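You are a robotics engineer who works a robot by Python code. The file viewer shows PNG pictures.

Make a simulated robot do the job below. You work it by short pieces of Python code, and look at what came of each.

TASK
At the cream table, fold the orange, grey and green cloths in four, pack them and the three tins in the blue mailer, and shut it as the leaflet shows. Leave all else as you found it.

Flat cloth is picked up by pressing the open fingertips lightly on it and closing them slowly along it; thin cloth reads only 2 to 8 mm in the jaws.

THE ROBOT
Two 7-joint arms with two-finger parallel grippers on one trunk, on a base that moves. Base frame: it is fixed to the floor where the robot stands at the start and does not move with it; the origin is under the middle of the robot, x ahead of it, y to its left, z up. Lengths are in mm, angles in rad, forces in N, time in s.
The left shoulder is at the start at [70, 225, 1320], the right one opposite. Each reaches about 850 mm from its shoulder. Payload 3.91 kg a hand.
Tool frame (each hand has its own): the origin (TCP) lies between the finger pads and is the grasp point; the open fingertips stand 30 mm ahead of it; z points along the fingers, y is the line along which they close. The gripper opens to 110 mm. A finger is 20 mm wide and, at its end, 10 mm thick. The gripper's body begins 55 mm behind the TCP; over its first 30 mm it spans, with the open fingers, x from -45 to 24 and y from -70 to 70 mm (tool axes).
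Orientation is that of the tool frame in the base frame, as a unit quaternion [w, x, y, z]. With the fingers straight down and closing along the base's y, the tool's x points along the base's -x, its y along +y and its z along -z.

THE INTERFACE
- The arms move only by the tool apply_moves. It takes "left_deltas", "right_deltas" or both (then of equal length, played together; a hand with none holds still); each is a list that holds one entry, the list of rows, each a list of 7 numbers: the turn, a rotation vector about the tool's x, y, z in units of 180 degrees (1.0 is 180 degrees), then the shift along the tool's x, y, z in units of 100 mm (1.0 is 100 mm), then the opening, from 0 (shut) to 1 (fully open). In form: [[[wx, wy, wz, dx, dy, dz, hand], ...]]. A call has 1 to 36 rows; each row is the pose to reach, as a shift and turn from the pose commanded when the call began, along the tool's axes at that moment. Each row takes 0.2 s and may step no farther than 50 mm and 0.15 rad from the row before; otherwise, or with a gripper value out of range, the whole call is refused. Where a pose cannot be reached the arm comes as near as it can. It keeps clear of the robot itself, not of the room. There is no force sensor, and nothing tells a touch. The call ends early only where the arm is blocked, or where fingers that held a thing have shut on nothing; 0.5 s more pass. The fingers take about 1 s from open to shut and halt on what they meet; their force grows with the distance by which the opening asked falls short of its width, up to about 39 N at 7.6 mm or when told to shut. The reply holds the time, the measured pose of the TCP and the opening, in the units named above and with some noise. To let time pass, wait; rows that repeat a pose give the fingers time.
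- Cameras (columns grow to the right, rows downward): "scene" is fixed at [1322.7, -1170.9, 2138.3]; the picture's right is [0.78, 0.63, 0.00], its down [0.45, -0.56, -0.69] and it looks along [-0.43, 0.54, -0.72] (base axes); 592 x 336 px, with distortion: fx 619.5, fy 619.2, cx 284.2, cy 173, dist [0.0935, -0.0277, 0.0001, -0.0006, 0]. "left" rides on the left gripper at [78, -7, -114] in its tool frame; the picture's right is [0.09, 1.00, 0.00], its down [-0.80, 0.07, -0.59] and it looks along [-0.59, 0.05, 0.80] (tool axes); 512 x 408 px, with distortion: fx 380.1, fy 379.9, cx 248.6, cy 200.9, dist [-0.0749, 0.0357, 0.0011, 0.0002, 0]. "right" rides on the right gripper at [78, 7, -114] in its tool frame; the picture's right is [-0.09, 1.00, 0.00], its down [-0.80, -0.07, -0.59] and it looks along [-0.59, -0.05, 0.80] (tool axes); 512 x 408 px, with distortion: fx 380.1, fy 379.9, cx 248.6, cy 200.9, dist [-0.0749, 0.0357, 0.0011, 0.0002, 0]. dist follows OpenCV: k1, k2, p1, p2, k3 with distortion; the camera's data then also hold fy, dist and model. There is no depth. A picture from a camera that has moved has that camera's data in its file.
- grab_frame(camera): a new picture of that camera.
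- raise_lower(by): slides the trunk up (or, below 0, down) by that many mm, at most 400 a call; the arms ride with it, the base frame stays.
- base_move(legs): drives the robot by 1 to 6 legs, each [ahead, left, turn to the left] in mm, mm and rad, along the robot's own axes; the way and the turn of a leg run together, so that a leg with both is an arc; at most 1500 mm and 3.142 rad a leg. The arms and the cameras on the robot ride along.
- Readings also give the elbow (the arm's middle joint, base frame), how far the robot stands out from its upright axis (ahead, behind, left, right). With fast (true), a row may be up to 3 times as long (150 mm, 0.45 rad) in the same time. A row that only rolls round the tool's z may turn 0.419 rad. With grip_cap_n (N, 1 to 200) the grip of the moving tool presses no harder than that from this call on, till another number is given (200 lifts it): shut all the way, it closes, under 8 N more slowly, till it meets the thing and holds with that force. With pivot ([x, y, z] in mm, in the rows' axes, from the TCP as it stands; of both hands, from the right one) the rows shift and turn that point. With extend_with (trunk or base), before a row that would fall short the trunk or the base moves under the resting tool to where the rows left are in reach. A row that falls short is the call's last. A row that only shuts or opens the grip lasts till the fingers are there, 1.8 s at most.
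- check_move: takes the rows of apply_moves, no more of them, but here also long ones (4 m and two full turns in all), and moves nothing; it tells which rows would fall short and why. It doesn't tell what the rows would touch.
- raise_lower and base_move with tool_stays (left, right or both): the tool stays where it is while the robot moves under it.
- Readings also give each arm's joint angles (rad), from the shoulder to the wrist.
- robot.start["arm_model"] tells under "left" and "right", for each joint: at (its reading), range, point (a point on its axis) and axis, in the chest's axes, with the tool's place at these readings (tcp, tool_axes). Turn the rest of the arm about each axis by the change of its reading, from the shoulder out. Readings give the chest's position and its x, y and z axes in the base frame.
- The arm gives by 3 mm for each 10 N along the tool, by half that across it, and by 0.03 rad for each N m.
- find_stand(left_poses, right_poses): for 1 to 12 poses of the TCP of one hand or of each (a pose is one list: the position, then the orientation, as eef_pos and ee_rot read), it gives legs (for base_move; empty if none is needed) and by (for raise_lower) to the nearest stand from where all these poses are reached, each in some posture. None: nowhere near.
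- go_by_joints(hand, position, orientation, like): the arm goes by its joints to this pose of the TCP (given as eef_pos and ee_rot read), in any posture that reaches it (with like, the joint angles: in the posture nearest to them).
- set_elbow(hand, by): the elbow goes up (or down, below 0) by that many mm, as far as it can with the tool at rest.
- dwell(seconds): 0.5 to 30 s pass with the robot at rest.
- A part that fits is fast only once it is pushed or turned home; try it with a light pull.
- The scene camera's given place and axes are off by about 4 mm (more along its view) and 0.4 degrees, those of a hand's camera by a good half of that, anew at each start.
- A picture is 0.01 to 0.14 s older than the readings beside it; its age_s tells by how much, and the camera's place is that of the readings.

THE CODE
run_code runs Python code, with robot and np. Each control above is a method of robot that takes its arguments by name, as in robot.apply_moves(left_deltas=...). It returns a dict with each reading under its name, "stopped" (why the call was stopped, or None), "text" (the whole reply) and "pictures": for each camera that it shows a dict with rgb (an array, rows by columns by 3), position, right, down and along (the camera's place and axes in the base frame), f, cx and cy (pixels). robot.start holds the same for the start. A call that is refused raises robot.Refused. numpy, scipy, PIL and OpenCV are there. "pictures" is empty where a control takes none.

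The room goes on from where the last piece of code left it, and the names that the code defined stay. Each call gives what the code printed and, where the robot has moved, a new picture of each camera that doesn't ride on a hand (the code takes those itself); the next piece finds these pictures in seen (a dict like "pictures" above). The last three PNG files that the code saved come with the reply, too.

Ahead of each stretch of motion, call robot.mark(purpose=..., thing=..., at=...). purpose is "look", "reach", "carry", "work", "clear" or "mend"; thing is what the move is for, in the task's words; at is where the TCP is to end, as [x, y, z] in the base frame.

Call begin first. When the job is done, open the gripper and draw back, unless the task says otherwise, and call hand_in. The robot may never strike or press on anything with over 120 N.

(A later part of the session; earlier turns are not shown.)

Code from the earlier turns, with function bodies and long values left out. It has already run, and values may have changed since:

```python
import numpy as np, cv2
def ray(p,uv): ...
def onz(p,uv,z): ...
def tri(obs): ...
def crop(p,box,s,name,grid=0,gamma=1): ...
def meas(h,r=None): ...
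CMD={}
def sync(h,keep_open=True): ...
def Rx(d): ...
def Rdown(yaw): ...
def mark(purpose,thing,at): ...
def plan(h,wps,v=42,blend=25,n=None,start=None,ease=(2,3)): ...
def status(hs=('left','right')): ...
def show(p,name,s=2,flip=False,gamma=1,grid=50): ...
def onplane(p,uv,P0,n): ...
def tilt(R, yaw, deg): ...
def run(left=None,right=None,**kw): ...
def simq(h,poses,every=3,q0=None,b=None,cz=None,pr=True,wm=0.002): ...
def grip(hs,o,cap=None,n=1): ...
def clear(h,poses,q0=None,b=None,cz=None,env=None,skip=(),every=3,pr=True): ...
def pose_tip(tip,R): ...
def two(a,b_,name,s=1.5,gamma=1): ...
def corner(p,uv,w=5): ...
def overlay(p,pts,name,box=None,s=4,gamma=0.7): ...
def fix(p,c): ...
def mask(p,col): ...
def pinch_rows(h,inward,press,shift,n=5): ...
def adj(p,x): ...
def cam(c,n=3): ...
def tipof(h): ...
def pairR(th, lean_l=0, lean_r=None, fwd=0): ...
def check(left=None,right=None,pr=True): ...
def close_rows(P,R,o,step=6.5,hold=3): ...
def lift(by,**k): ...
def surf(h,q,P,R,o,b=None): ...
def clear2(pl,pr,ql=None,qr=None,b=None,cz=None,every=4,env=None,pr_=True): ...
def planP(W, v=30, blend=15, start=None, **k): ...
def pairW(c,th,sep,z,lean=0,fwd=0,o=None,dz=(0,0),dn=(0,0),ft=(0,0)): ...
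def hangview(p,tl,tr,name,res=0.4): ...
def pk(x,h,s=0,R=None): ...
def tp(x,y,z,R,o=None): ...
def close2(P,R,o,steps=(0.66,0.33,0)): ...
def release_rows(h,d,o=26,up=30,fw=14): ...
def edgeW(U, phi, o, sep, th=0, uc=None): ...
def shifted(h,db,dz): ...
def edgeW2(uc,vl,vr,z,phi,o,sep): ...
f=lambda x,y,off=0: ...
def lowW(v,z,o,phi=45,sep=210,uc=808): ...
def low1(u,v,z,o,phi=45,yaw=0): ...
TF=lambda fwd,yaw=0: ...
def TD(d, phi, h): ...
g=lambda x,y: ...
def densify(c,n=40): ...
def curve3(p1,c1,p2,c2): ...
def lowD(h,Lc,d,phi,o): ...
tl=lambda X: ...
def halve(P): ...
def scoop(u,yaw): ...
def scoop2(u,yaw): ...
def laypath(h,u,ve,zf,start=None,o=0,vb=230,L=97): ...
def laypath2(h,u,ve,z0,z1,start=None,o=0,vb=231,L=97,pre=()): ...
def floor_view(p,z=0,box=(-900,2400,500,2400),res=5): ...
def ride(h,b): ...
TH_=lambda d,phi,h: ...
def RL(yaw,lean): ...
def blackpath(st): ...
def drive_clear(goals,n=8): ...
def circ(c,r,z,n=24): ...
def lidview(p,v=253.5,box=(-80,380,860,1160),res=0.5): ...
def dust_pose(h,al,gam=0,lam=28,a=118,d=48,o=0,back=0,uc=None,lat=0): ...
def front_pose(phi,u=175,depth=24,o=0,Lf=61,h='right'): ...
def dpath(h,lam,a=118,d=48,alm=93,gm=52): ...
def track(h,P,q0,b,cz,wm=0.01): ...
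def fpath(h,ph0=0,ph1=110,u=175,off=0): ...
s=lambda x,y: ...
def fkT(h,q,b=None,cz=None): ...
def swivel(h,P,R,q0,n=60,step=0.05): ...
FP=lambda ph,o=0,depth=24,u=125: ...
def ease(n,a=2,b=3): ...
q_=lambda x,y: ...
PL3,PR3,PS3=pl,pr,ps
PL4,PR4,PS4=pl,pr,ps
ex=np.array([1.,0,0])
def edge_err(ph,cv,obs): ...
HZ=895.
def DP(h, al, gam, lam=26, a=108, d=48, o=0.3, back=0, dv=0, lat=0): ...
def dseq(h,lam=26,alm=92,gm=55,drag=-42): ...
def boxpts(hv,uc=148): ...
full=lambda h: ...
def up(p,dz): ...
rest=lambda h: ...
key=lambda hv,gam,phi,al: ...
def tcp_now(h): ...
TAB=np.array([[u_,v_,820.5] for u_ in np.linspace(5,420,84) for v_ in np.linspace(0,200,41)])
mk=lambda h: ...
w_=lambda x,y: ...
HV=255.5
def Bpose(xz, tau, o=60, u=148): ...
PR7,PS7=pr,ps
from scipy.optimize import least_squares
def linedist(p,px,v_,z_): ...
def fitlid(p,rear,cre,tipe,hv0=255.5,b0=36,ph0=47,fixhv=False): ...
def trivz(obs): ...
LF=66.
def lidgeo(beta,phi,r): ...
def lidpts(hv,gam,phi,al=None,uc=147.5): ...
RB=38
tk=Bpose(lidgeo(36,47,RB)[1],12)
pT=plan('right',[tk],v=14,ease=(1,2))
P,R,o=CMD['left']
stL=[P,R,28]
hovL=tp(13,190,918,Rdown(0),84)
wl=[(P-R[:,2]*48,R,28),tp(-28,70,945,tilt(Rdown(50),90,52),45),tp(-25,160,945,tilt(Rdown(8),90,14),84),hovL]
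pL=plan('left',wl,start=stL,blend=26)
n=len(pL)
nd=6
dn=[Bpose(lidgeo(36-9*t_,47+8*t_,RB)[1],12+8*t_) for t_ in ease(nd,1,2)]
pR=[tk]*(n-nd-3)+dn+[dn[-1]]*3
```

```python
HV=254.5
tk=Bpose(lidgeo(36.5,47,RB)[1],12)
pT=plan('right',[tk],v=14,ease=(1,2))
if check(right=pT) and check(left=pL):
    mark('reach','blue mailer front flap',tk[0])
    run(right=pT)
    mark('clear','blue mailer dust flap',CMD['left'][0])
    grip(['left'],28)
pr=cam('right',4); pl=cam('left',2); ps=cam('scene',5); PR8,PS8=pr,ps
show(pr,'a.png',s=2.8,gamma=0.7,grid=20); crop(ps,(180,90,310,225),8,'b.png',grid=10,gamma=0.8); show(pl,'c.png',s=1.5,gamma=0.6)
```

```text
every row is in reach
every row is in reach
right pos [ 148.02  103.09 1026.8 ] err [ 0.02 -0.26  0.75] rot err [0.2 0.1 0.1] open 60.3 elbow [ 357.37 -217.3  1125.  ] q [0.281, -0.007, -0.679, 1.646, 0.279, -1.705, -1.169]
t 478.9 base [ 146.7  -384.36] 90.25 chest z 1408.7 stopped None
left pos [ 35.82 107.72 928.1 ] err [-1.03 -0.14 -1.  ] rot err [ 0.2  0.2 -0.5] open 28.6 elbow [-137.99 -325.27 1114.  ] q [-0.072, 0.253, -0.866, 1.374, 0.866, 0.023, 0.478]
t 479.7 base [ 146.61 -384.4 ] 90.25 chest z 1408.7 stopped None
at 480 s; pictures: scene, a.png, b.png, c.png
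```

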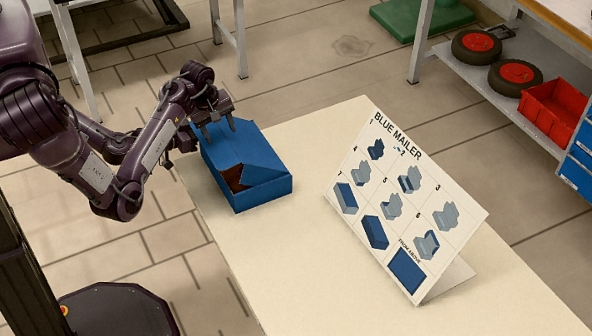

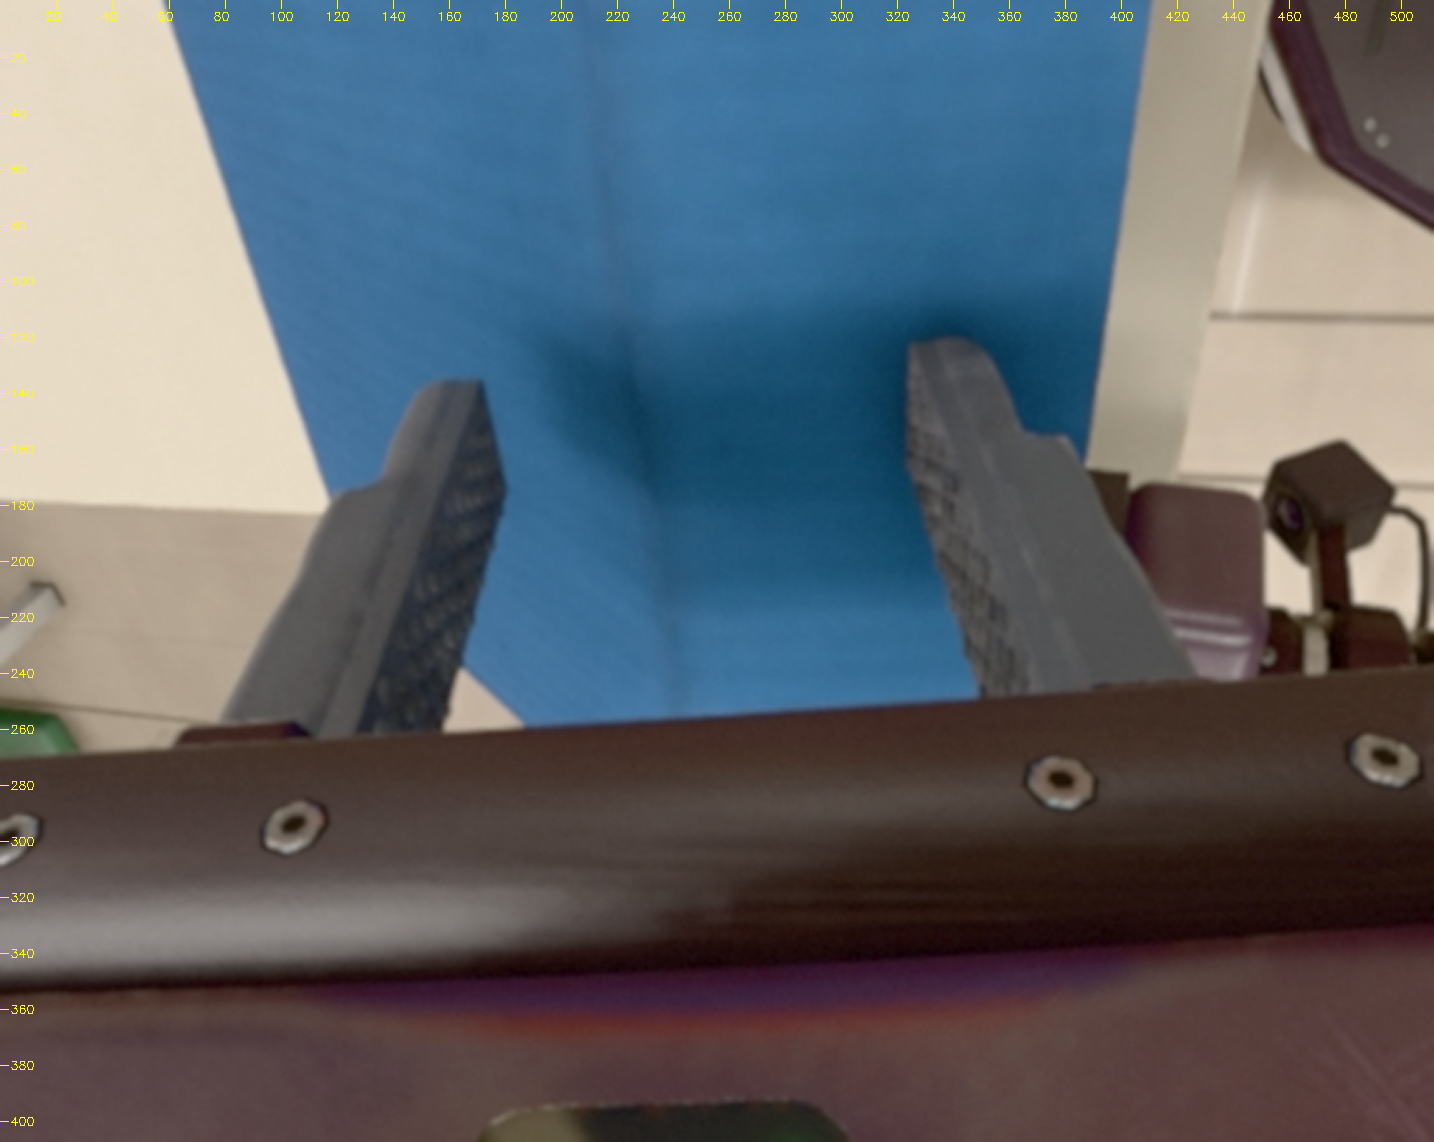

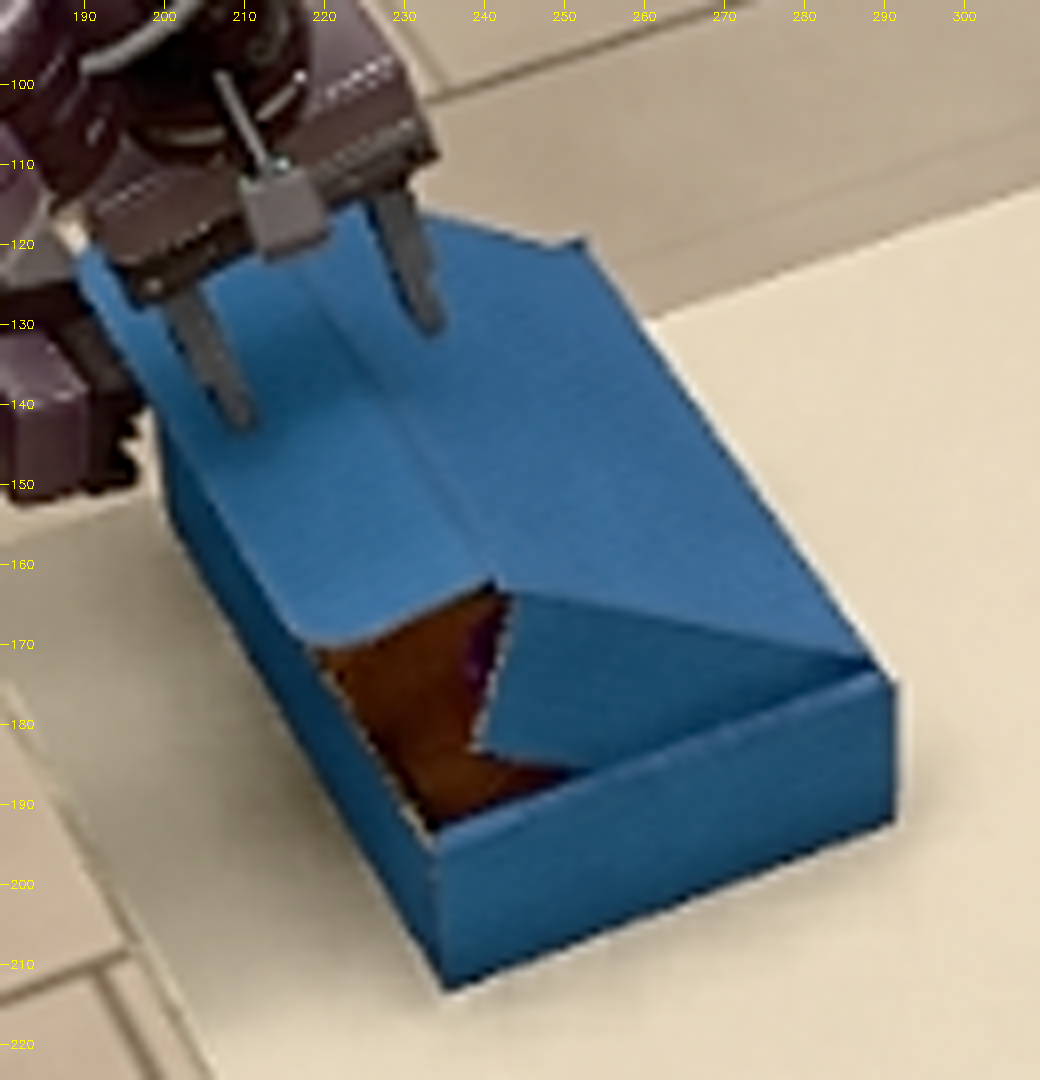

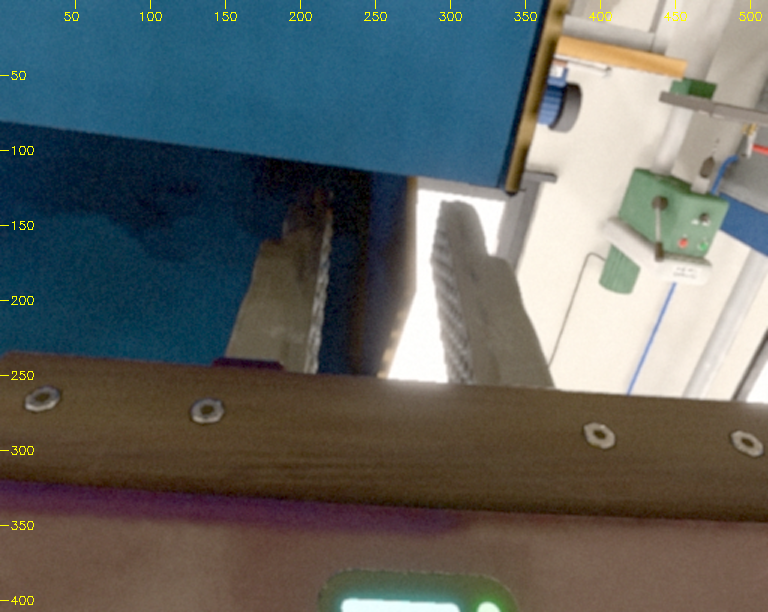

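```python
sync('left')
P,R,o=CMD['left']
wl=[(P-R[:,2]*48,R,28),tp(-28,70,945,tilt(Rdown(50),90,52),45),tp(-25,160,945,tilt(Rdown(8),90,14),84),hovL]
pL=plan('left',wl,blend=26)
n=len(pL); nd=6
dn=[Bpose(lidgeo(36.5-9.5*t_,47+13*t_,RB)[1],12+8*t_) for t_ in ease(nd,1,2)]
pR=[tk]*(n-nd-3)+dn+[dn[-1]]*3
if check(pL,pR):
    mark('reach','blue mailer left wall',hovL[0])
    run(pL,pR)
pr=cam('right',4); pl=cam('left',4); ps=cam('scene',5); PR9,PL9,PS9=pr,pl,ps
show(pr,'a.png',s=2.8,gamma=0.7,grid=20); crop(ps,(180,90,310,225),8,'b.png',grid=10,gamma=0.8); show(pl,'c.png',s=2.8,gamma=0.7,grid=20)
```

```text
every row is in reach
left pos [ 12.55 193.97 946.1 ] err [-0.45  3.97 -1.9 ] rot err [-0.3 -0.2  0. ] open 84.5 elbow [-100.87  -93.58 1209.  ] q [0.777, 0.101, -0.379, 0.752, -1.304, -1.222, -0.075]
right pos [148.33  88.53 991.2 ] err [0.33 0.15 0.18] rot err [-0.3 -0.2  0.2] open 60.6 elbow [ 392.4  -236.62 1120.  ] q [0.22, 0.113, -0.812, 1.689, 0.321, -1.518, -1.075]
t 484.8 base [ 146.7  -384.36] 90.25 chest z 1408.9 stopped None
at 485 s; pictures: scene, a.png, b.png, c.png
```

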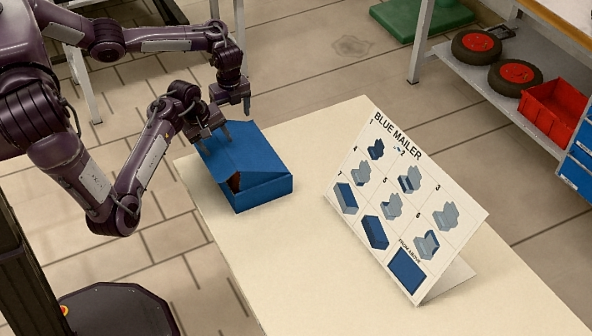

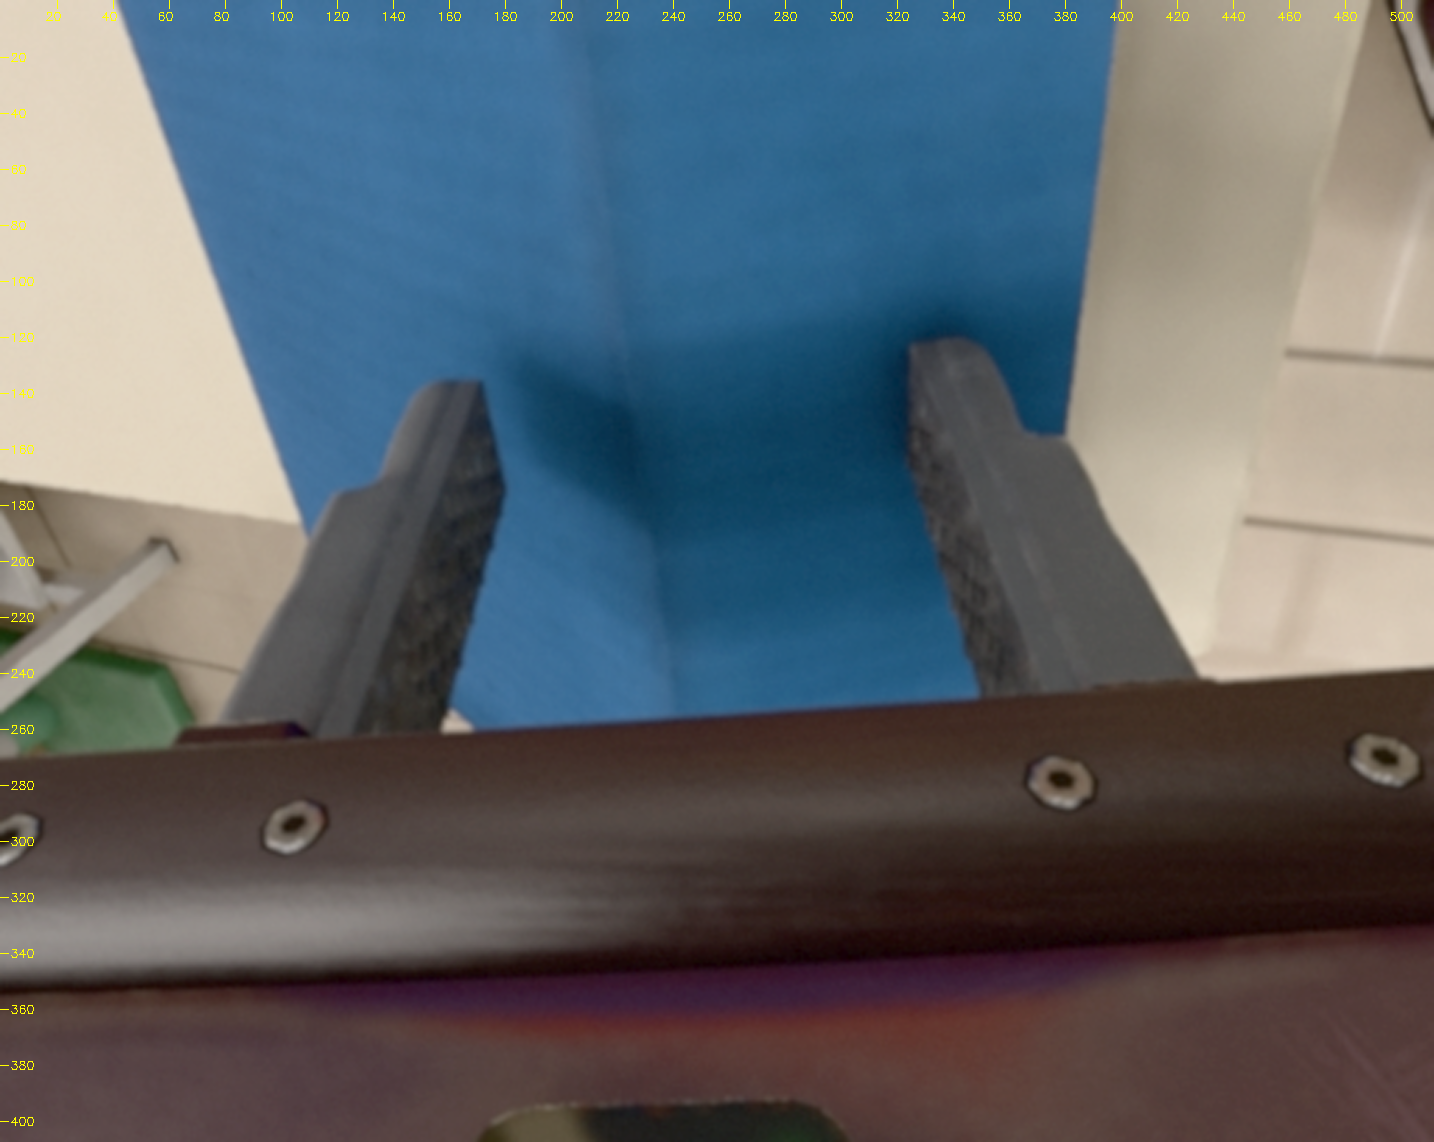

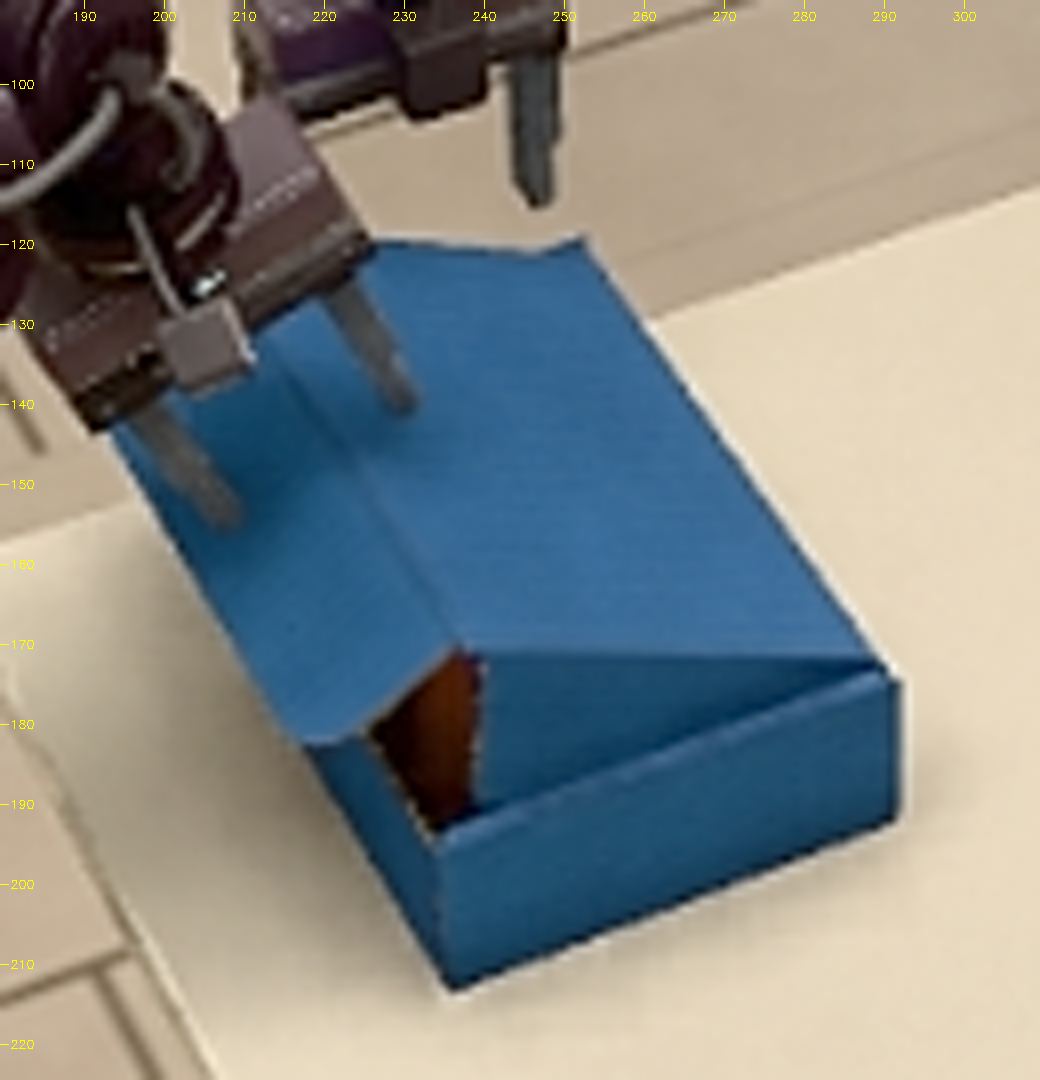

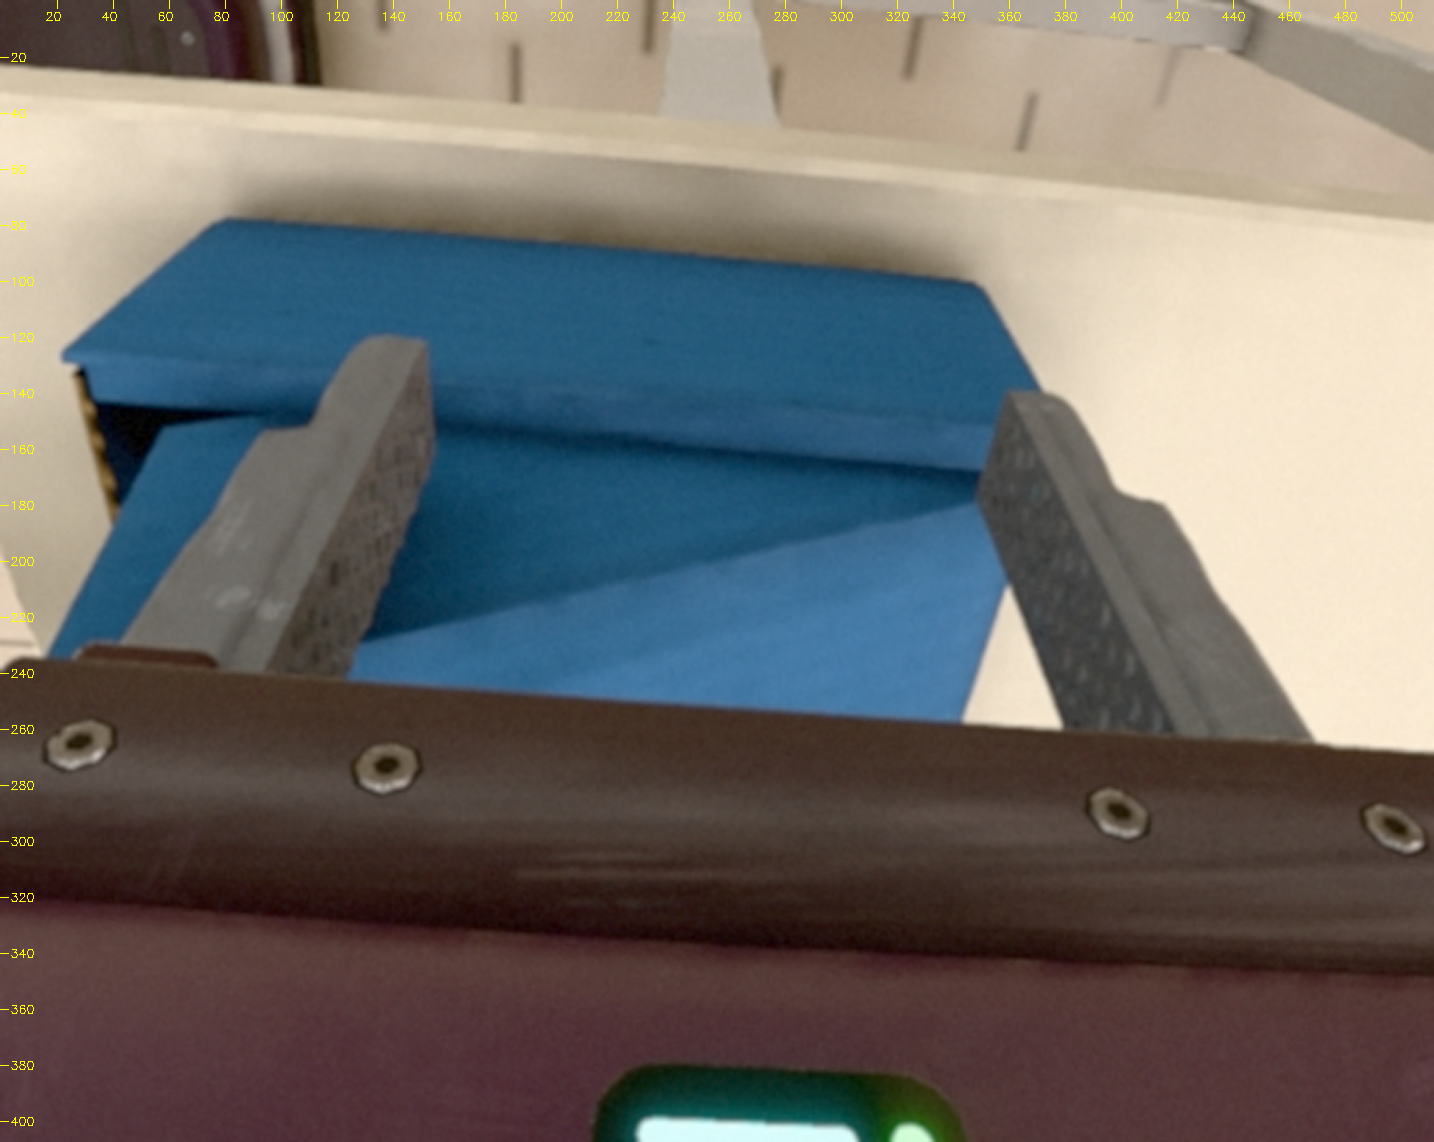

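```python
sync('left')
print('outer',[np.round(onz(PL9,s(*p_),896),1) for p_ in [(62,355),(600,392),(980,425)]],'inner',[np.round(onz(PL9,s(*p_),896),1) for p_ in [(92,401),(600,438),(975,470)]])
print('feet',[np.round(onz(PL9,s(*p_),820.5),1) for p_ in [(225,218),(978,283)]],'front wall',[np.round(onz(PL9,s(*p_),896),1) for p_ in [(72,372),(83,372),(110,510),(120,510)]])
print('lid edge',[np.round(onplane(PL9,s(*p_),[30,0,0],ex),1) for p_ in [(375,638),(700,565),(975,502)]])
print(fitlid(PR9,[s(118,0),s(305,530)],[s(600,30),s(635,350),s(680,720)],[s(1117,2),s(1066,432)]))
print('scene feet',onz(PS9,w_(455,990),820.5),onz(PS9,w_(899,817),820.5))
print(tipof('left'),meas('right')[0])
```

```text
outer [array([ 21.4,  81.8, 896. ]), array([ 20.9, 174.4, 896. ]), array([ 21.1, 240.8, 896. ])] inner [array([ 30.1,  84.9, 896. ]), array([ 30. , 174.7, 896. ]), array([ 30.3, 242.2, 896. ])]
feet [array([ 23.3,  81.9, 820.5]), array([ 23.8, 257.2, 820.5])] front wall [array([ 24.6,  82.8, 896. ]), array([ 24.4,  84.7, 896. ]), array([ 53.5,  82.6, 896. ]), array([ 53.4,  84.6, 896. ])]
lid edge [array([ 30. , 149.2, 952.7]), array([ 30. , 192.6, 931.1]), array([ 30. , 239.8, 907.2])]
(array([254.8,  27. ,  57.1]), array([ 0.1, -0.1, -0.6,  0.1,  0.5,  0.2, -0.2, -0. ]))
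scene feet [277.35  85.41 820.5 ] [276.18 258.59 820.5 ]
[ 12.64 193.8  916.1 ] [148.33  88.53 991.2 ]
at 485 s; pictures: none, as the robot has not moved
```

```python
HV=255.3
pL=plan('left',[tp(18,190,903,Rdown(0),84),tp(18,190,891,Rdown(0),84)],v=12,blend=6,ease=(1,2))
print(len(pL))
if check(left=pL):
    mark('work','blue mailer left wall',pL[-1][0])
    run(left=pL)
print('tip z',meas('left')[0][2]-30)
pl=cam('left',3); ps=cam('scene',5)
crop(ps,(180,90,310,225),8,'b.png',grid=10,gamma=0.8); show(pl,'c.png',s=2.8,gamma=0.7,grid=20)
```

```text
4
every row is in reach
left pos [ 17.95 190.26 925.7 ] err [-0.05  0.26  4.7 ] rot err [-0.   0.1  0. ] open 84.2 elbow [-100.55  -96.73 1205.  ] q [0.763, 0.103, -0.443, 0.728, -1.19, -1.171, -0.145]
t 485.8 base [ 146.61 -384.4 ] 90.25 chest z 1409.2 stopped None
tip z 895.7
at 486 s; pictures: scene, b.png, c.png
```

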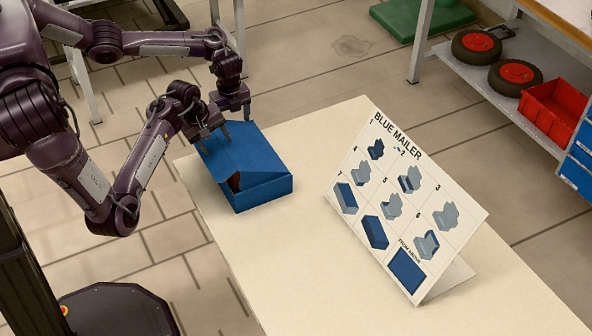

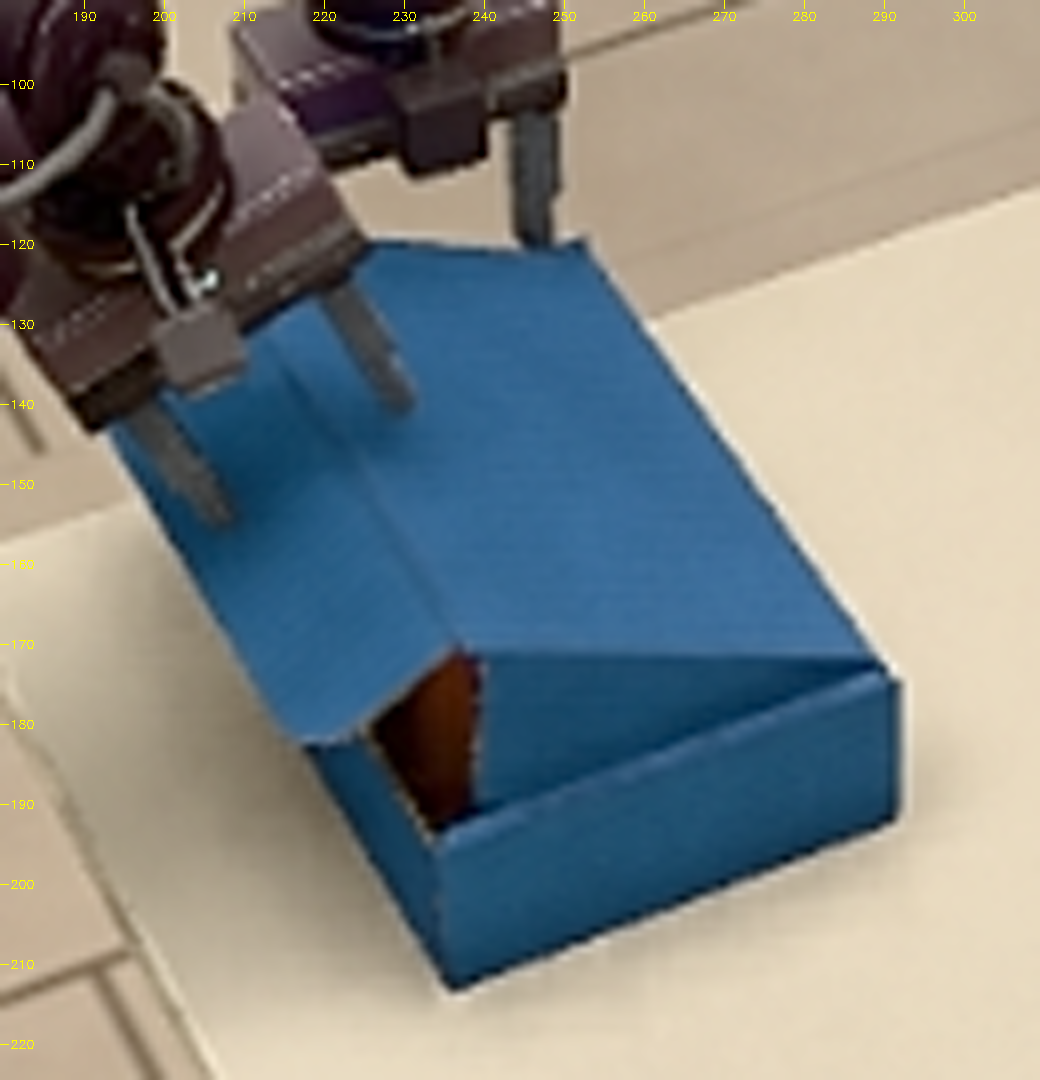

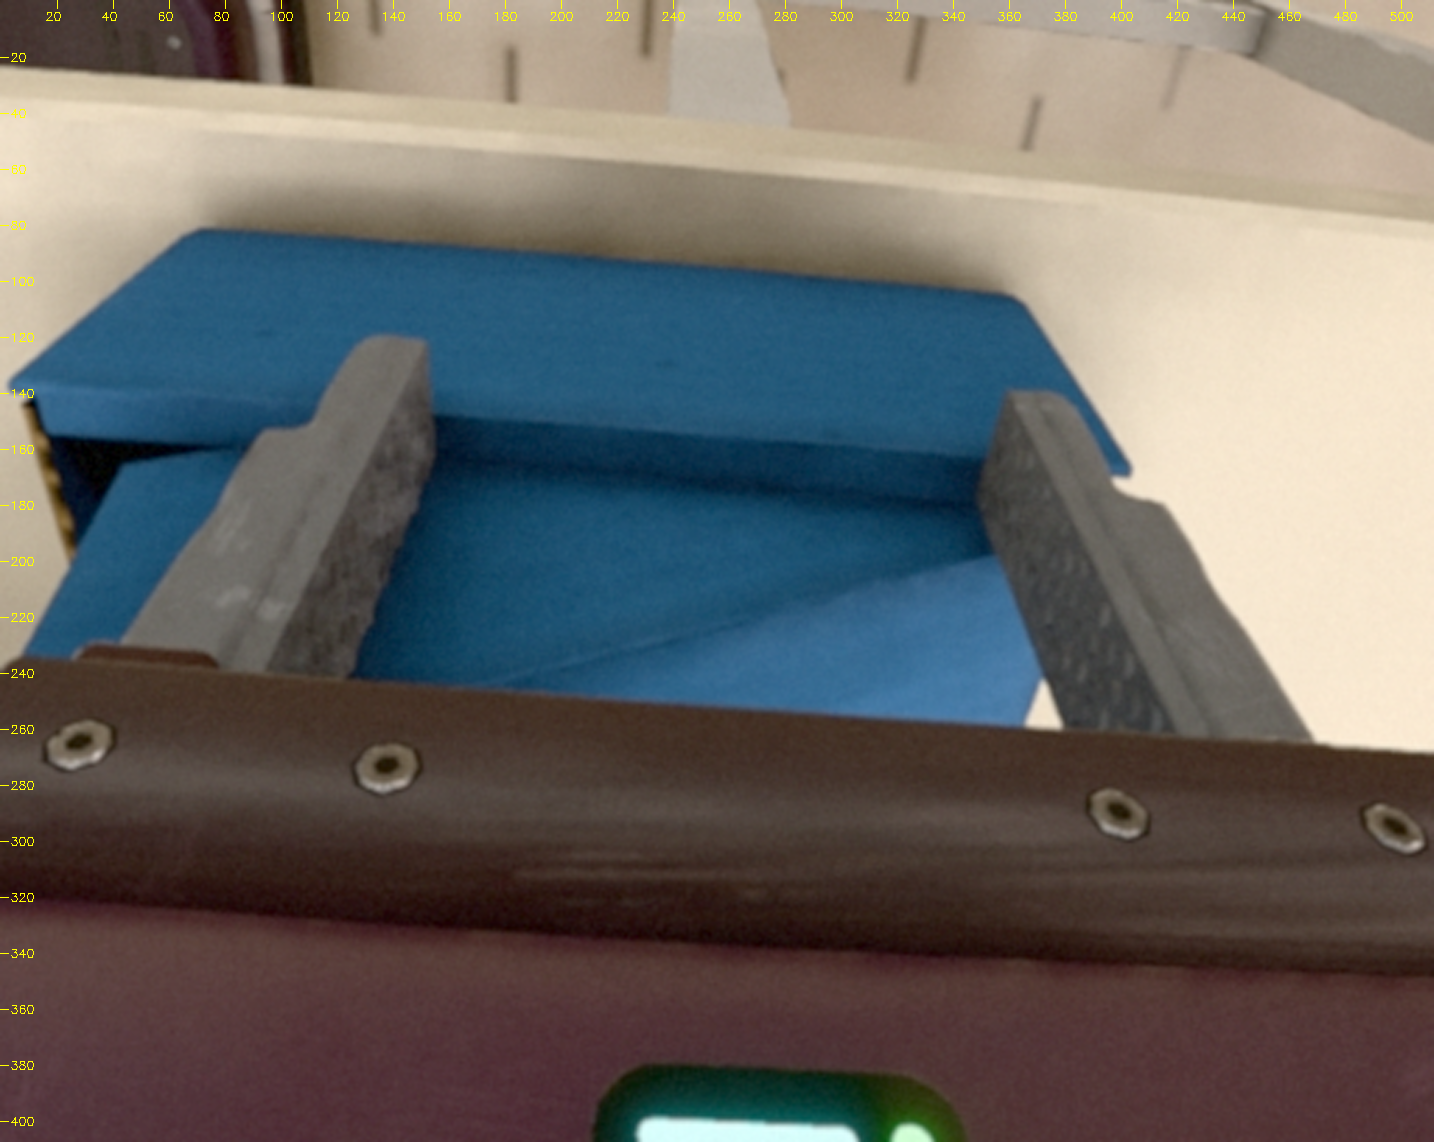

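```python
pR=[Bpose(lidgeo(27-1.0*t_,60+47*t_,RB)[1],20+5*t_) for t_ in ease(7,1,2)]
print(lidgeo(26,107,RB))
clear2([tuple(CMD['left'])],pR,env={'box':boxpts(HV)},pr_=False)
if check(right=pR):
    mark('work','blue mailer front flap',pR[-1][0])
    run(right=pR)
status(('left',))
pr=cam('right',4); pl=cam('left',3); ps=cam('scene',5); PR10,PL10,PS10=pr,pl,ps
show(pr,'a.png',s=2.8,gamma=0.7,grid=20); crop(ps,(180,90,310,225),8,'b.png',grid=10,gamma=0.8); show(pl,'c.png',s=2,gamma=0.7,grid=20)
```

```text
(array([152.79,  74.52]), array([160.02,  37.19]), array([164.4 ,   9.54]))
left rows 7 clear {'box': (-5.0, 'f-', 0)} min margin 0.32 max err 0.0 j6min -1.2
right rows 7 clear {'box': (30.8, 'f+', 6)} min margin 0.52 max err 0.0 j6min -1.49
arm-arm (40.3, 'body', 6) camera index -1.18 -1.17
every row is in reach
right pos [148.74 107.58 971.7 ] err [ 0.74 -2.21 -0.36] rot err [-0.8 -0.1  0.3] open 61.1 elbow [ 393.9  -232.65 1121.  ] q [0.236, 0.12, -0.827, 1.609, 0.319, -1.384, -1.054]
t 487.4 base [ 146.7  -384.36] 90.25 chest z 1408.9 stopped None
left pos [ 18.64 191.88 925.6 ] err [0.64 1.88 4.6 ] rot err [0.  0.  0.1] open 84.0 elbow [ -99.63  -96.32 1206.  ] q [0.766, 0.101, -0.442, 0.723, -1.187, -1.171, -0.147]
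t 487.4 base [ 146.7  -384.36] 90.25 chest z 1408.9 stopped None
at 487 s; pictures: scene, a.png, b.png, c.png
```

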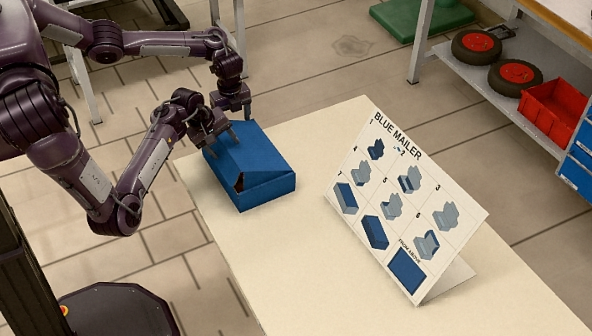

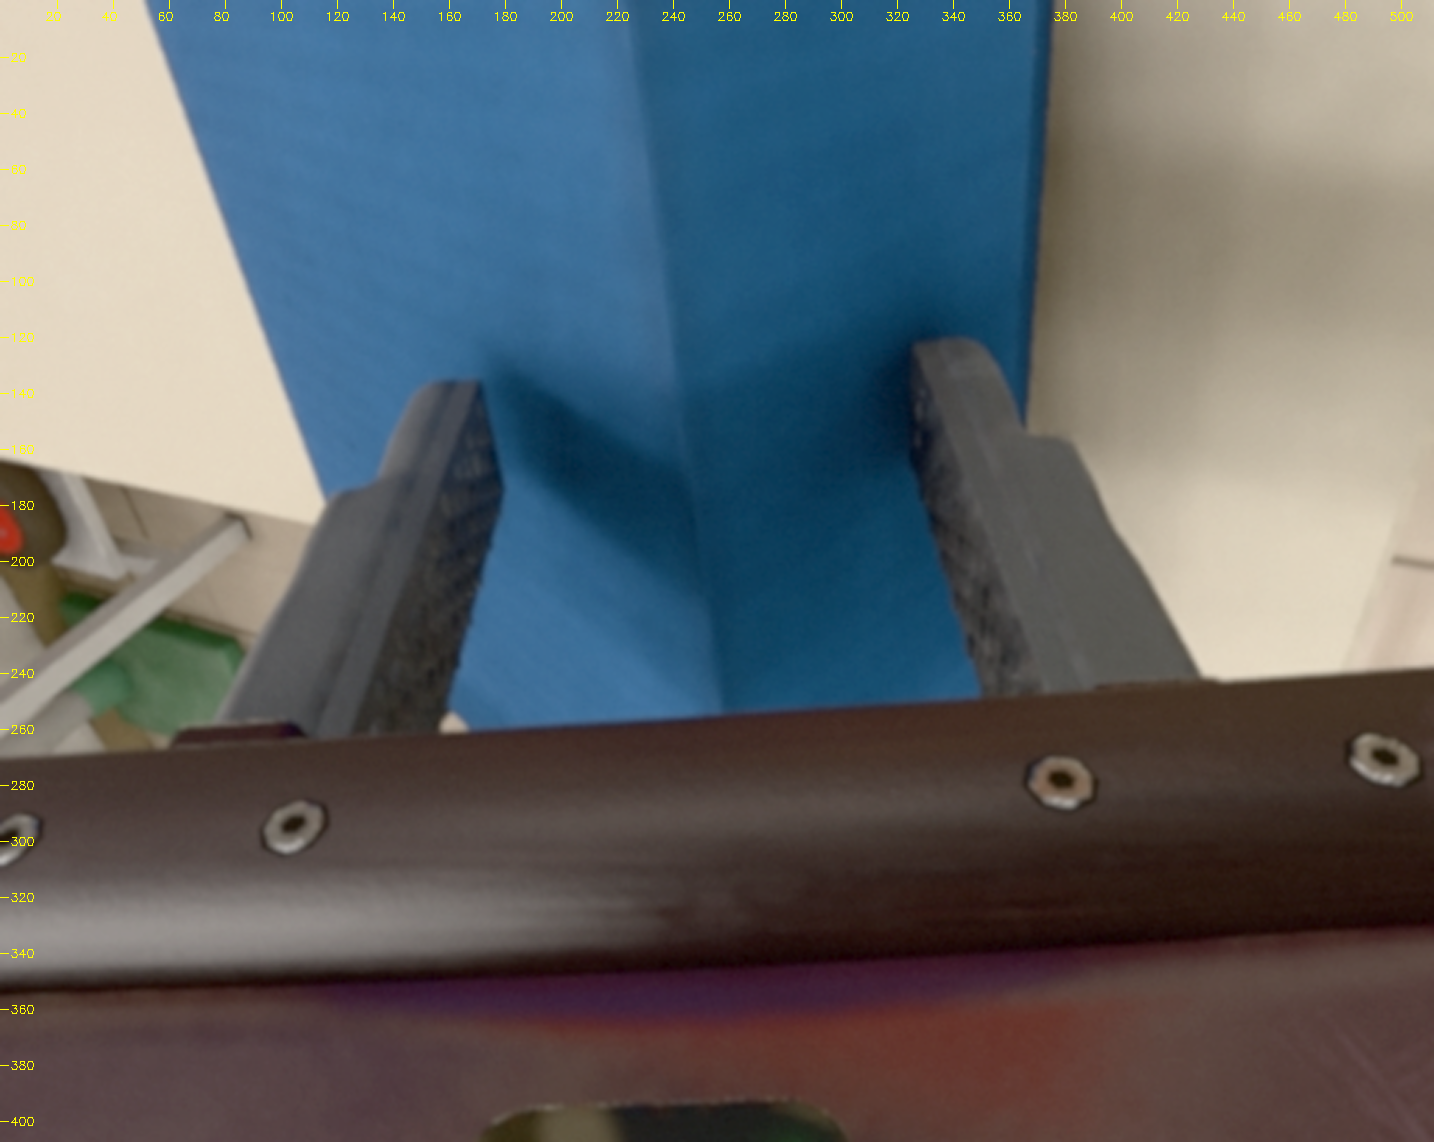

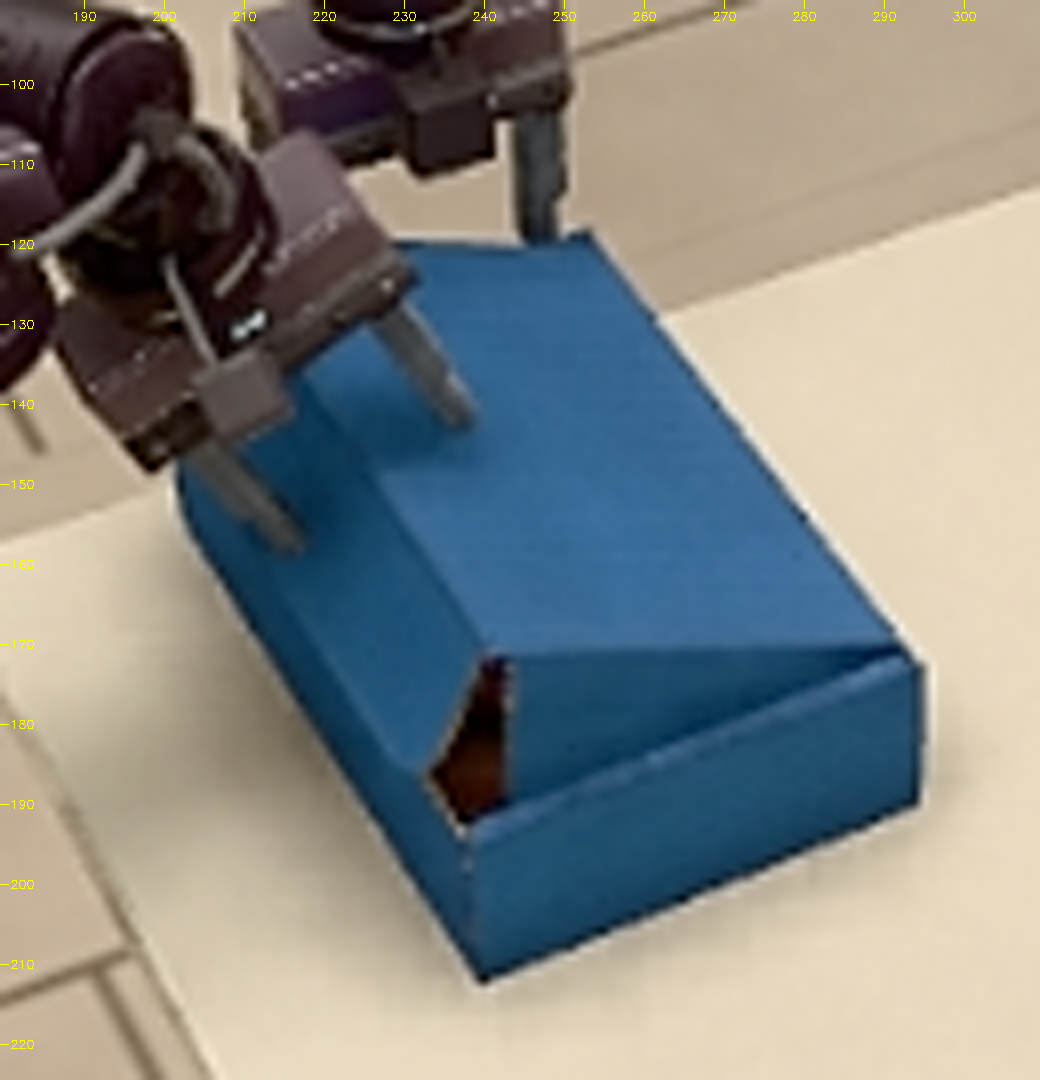

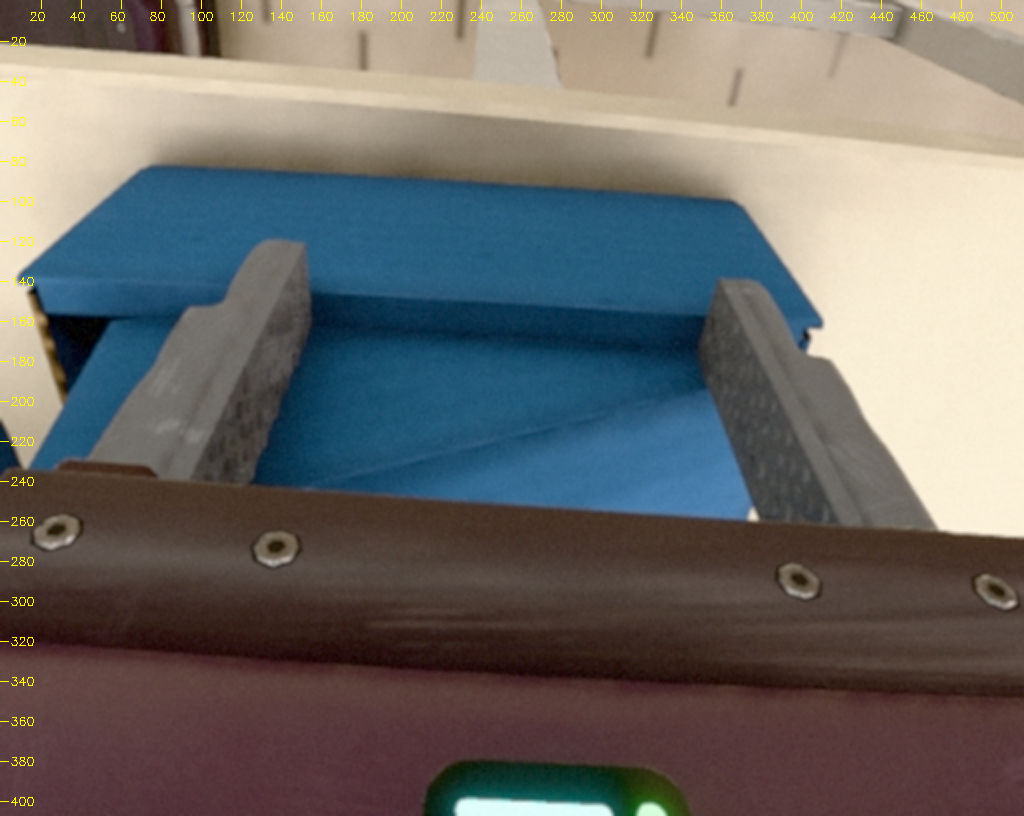

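```python
print('scene feet',onz(PS10,w_(484,981),820.5),onz(PS10,w_(920,802),820.5),'rim',onz(PS10,w_(470,833),896))
h2=lambda x,y:(x/2-0.5,y/2-0.5)
print('L feet',[np.round(onz(PL10,h2(*p_),820.5),1) for p_ in [(148,166),(742,202)]],'rim',[np.round(onz(PL10,h2(*p_),896),1) for p_ in [(17,277),(822,326),(68,395),(58,395)]])
print('R rear',[np.round(onz(PR10,s(*p_),896),1) for p_ in [(146,0),(325,495)]],'front foot',[np.round(onz(PR10,s(*p_),820.5),1) for p_ in [(1052,2),(1027,420)]])
print(fitlid(PR10,[s(146,0),s(325,495)],[s(632,2),s(680,400),s(722,710)],[s(1036,2),s(1021,400)]))
print(PR10['position'])
crop(PR10,(330,0,420,170),6,'a.png',grid=10,gamma=0.6)
crop(PS10,(195,140,255,215),14,'b.png',grid=5,gamma=0.7)
```

```text
scene feet [278.22  95.95 820.5 ] [273.23 268.58 820.5 ] rim [276.5   95.85 896.  ]
L feet [array([ 24.5,  85. , 820.5]), array([ 19.9, 262.6, 820.5])] rim [array([ 22.3,  85.6, 896. ]), array([ 18.7, 260.2, 896. ]), array([ 53.2,  89.2, 896. ]), array([ 53.5,  86.7, 896. ])]
R rear [array([203.3, 265.6, 896. ]), array([ 78.2, 261.1, 896. ])] front foot [array([186.7,  90.2, 820.5]), array([ 87.3,  86.6, 820.5])]
(array([262.3,  25.7,  88.8]), array([ 1.5, -1.4,  0.9,  0.3, -1.2,  1.6, -1.5,  0.1]))
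[ 226.88   55.04 1072.97]
at 487 s; pictures: a.png, b.png
```

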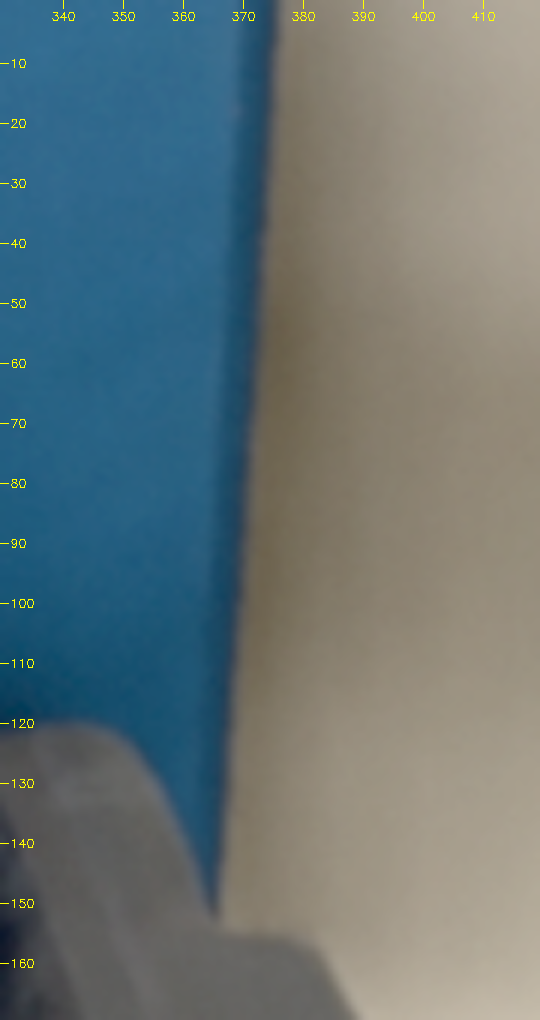

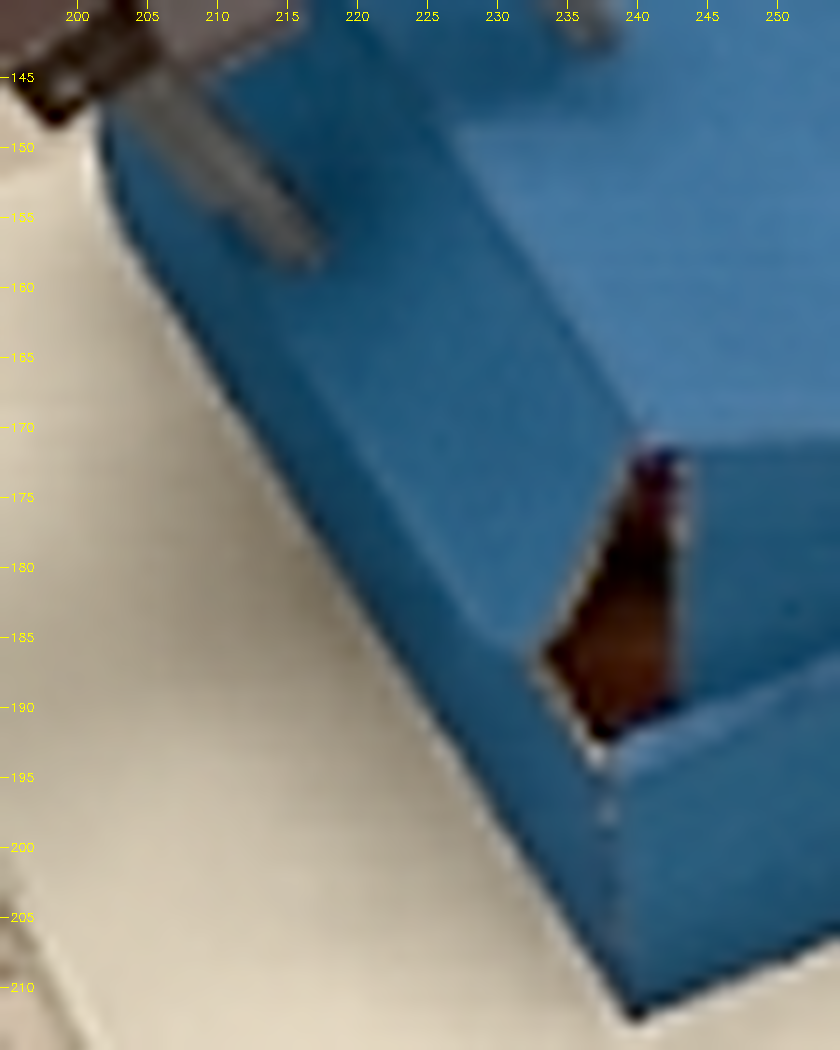

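```python
PLc,RLc,oL=CMD['left']; PRc,RRc,oR=CMD['right']
pL=[(PLc+[0.3,0.6,-3],RLc,oL),(PLc+[0.5,1.0,-5],RLc,oL)]
pR=[(PRc,RRc,oR)]*2+[(PRc+np.array([0,11.5,-3])*t_,RRc,oR) for t_ in ease(5,1,2)]
if check(pL,pR):
    mark('work','blue mailer front flap',pR[-1][0])
    run(pL,pR)
pr=cam('right',4); pl=cam('left',3); ps=cam('scene',5); PR11,PL11,PS11=pr,pl,ps
show(pr,'a.png',s=2.8,gamma=0.7,grid=20); crop(ps,(180,90,310,225),8,'b.png',grid=10,gamma=0.8); show(pl,'c.png',s=2,gamma=0.7,grid=20)
```

```text
every row is in reach
left pos [ 19.05 191.96 925.5 ] err [0.55 0.96 9.5 ] rot err [0.  0.  0.1] open 84.0 elbow [ -98.63  -93.67 1208.  ] q [0.775, 0.098, -0.447, 0.702, -1.169, -1.162, -0.162]
right pos [148.56 118.68 969.3 ] err [ 0.56 -2.6   0.24] rot err [-0.8 -0.1  0.3] open 61.1 elbow [ 385.14 -227.82 1122.  ] q [0.25, 0.091, -0.792, 1.559, 0.295, -1.363, -1.065]
t 489.1 base [ 146.61 -384.4 ] 90.25 chest z 1409.0 stopped None
at 489 s; pictures: scene, a.png, b.png, c.png
```

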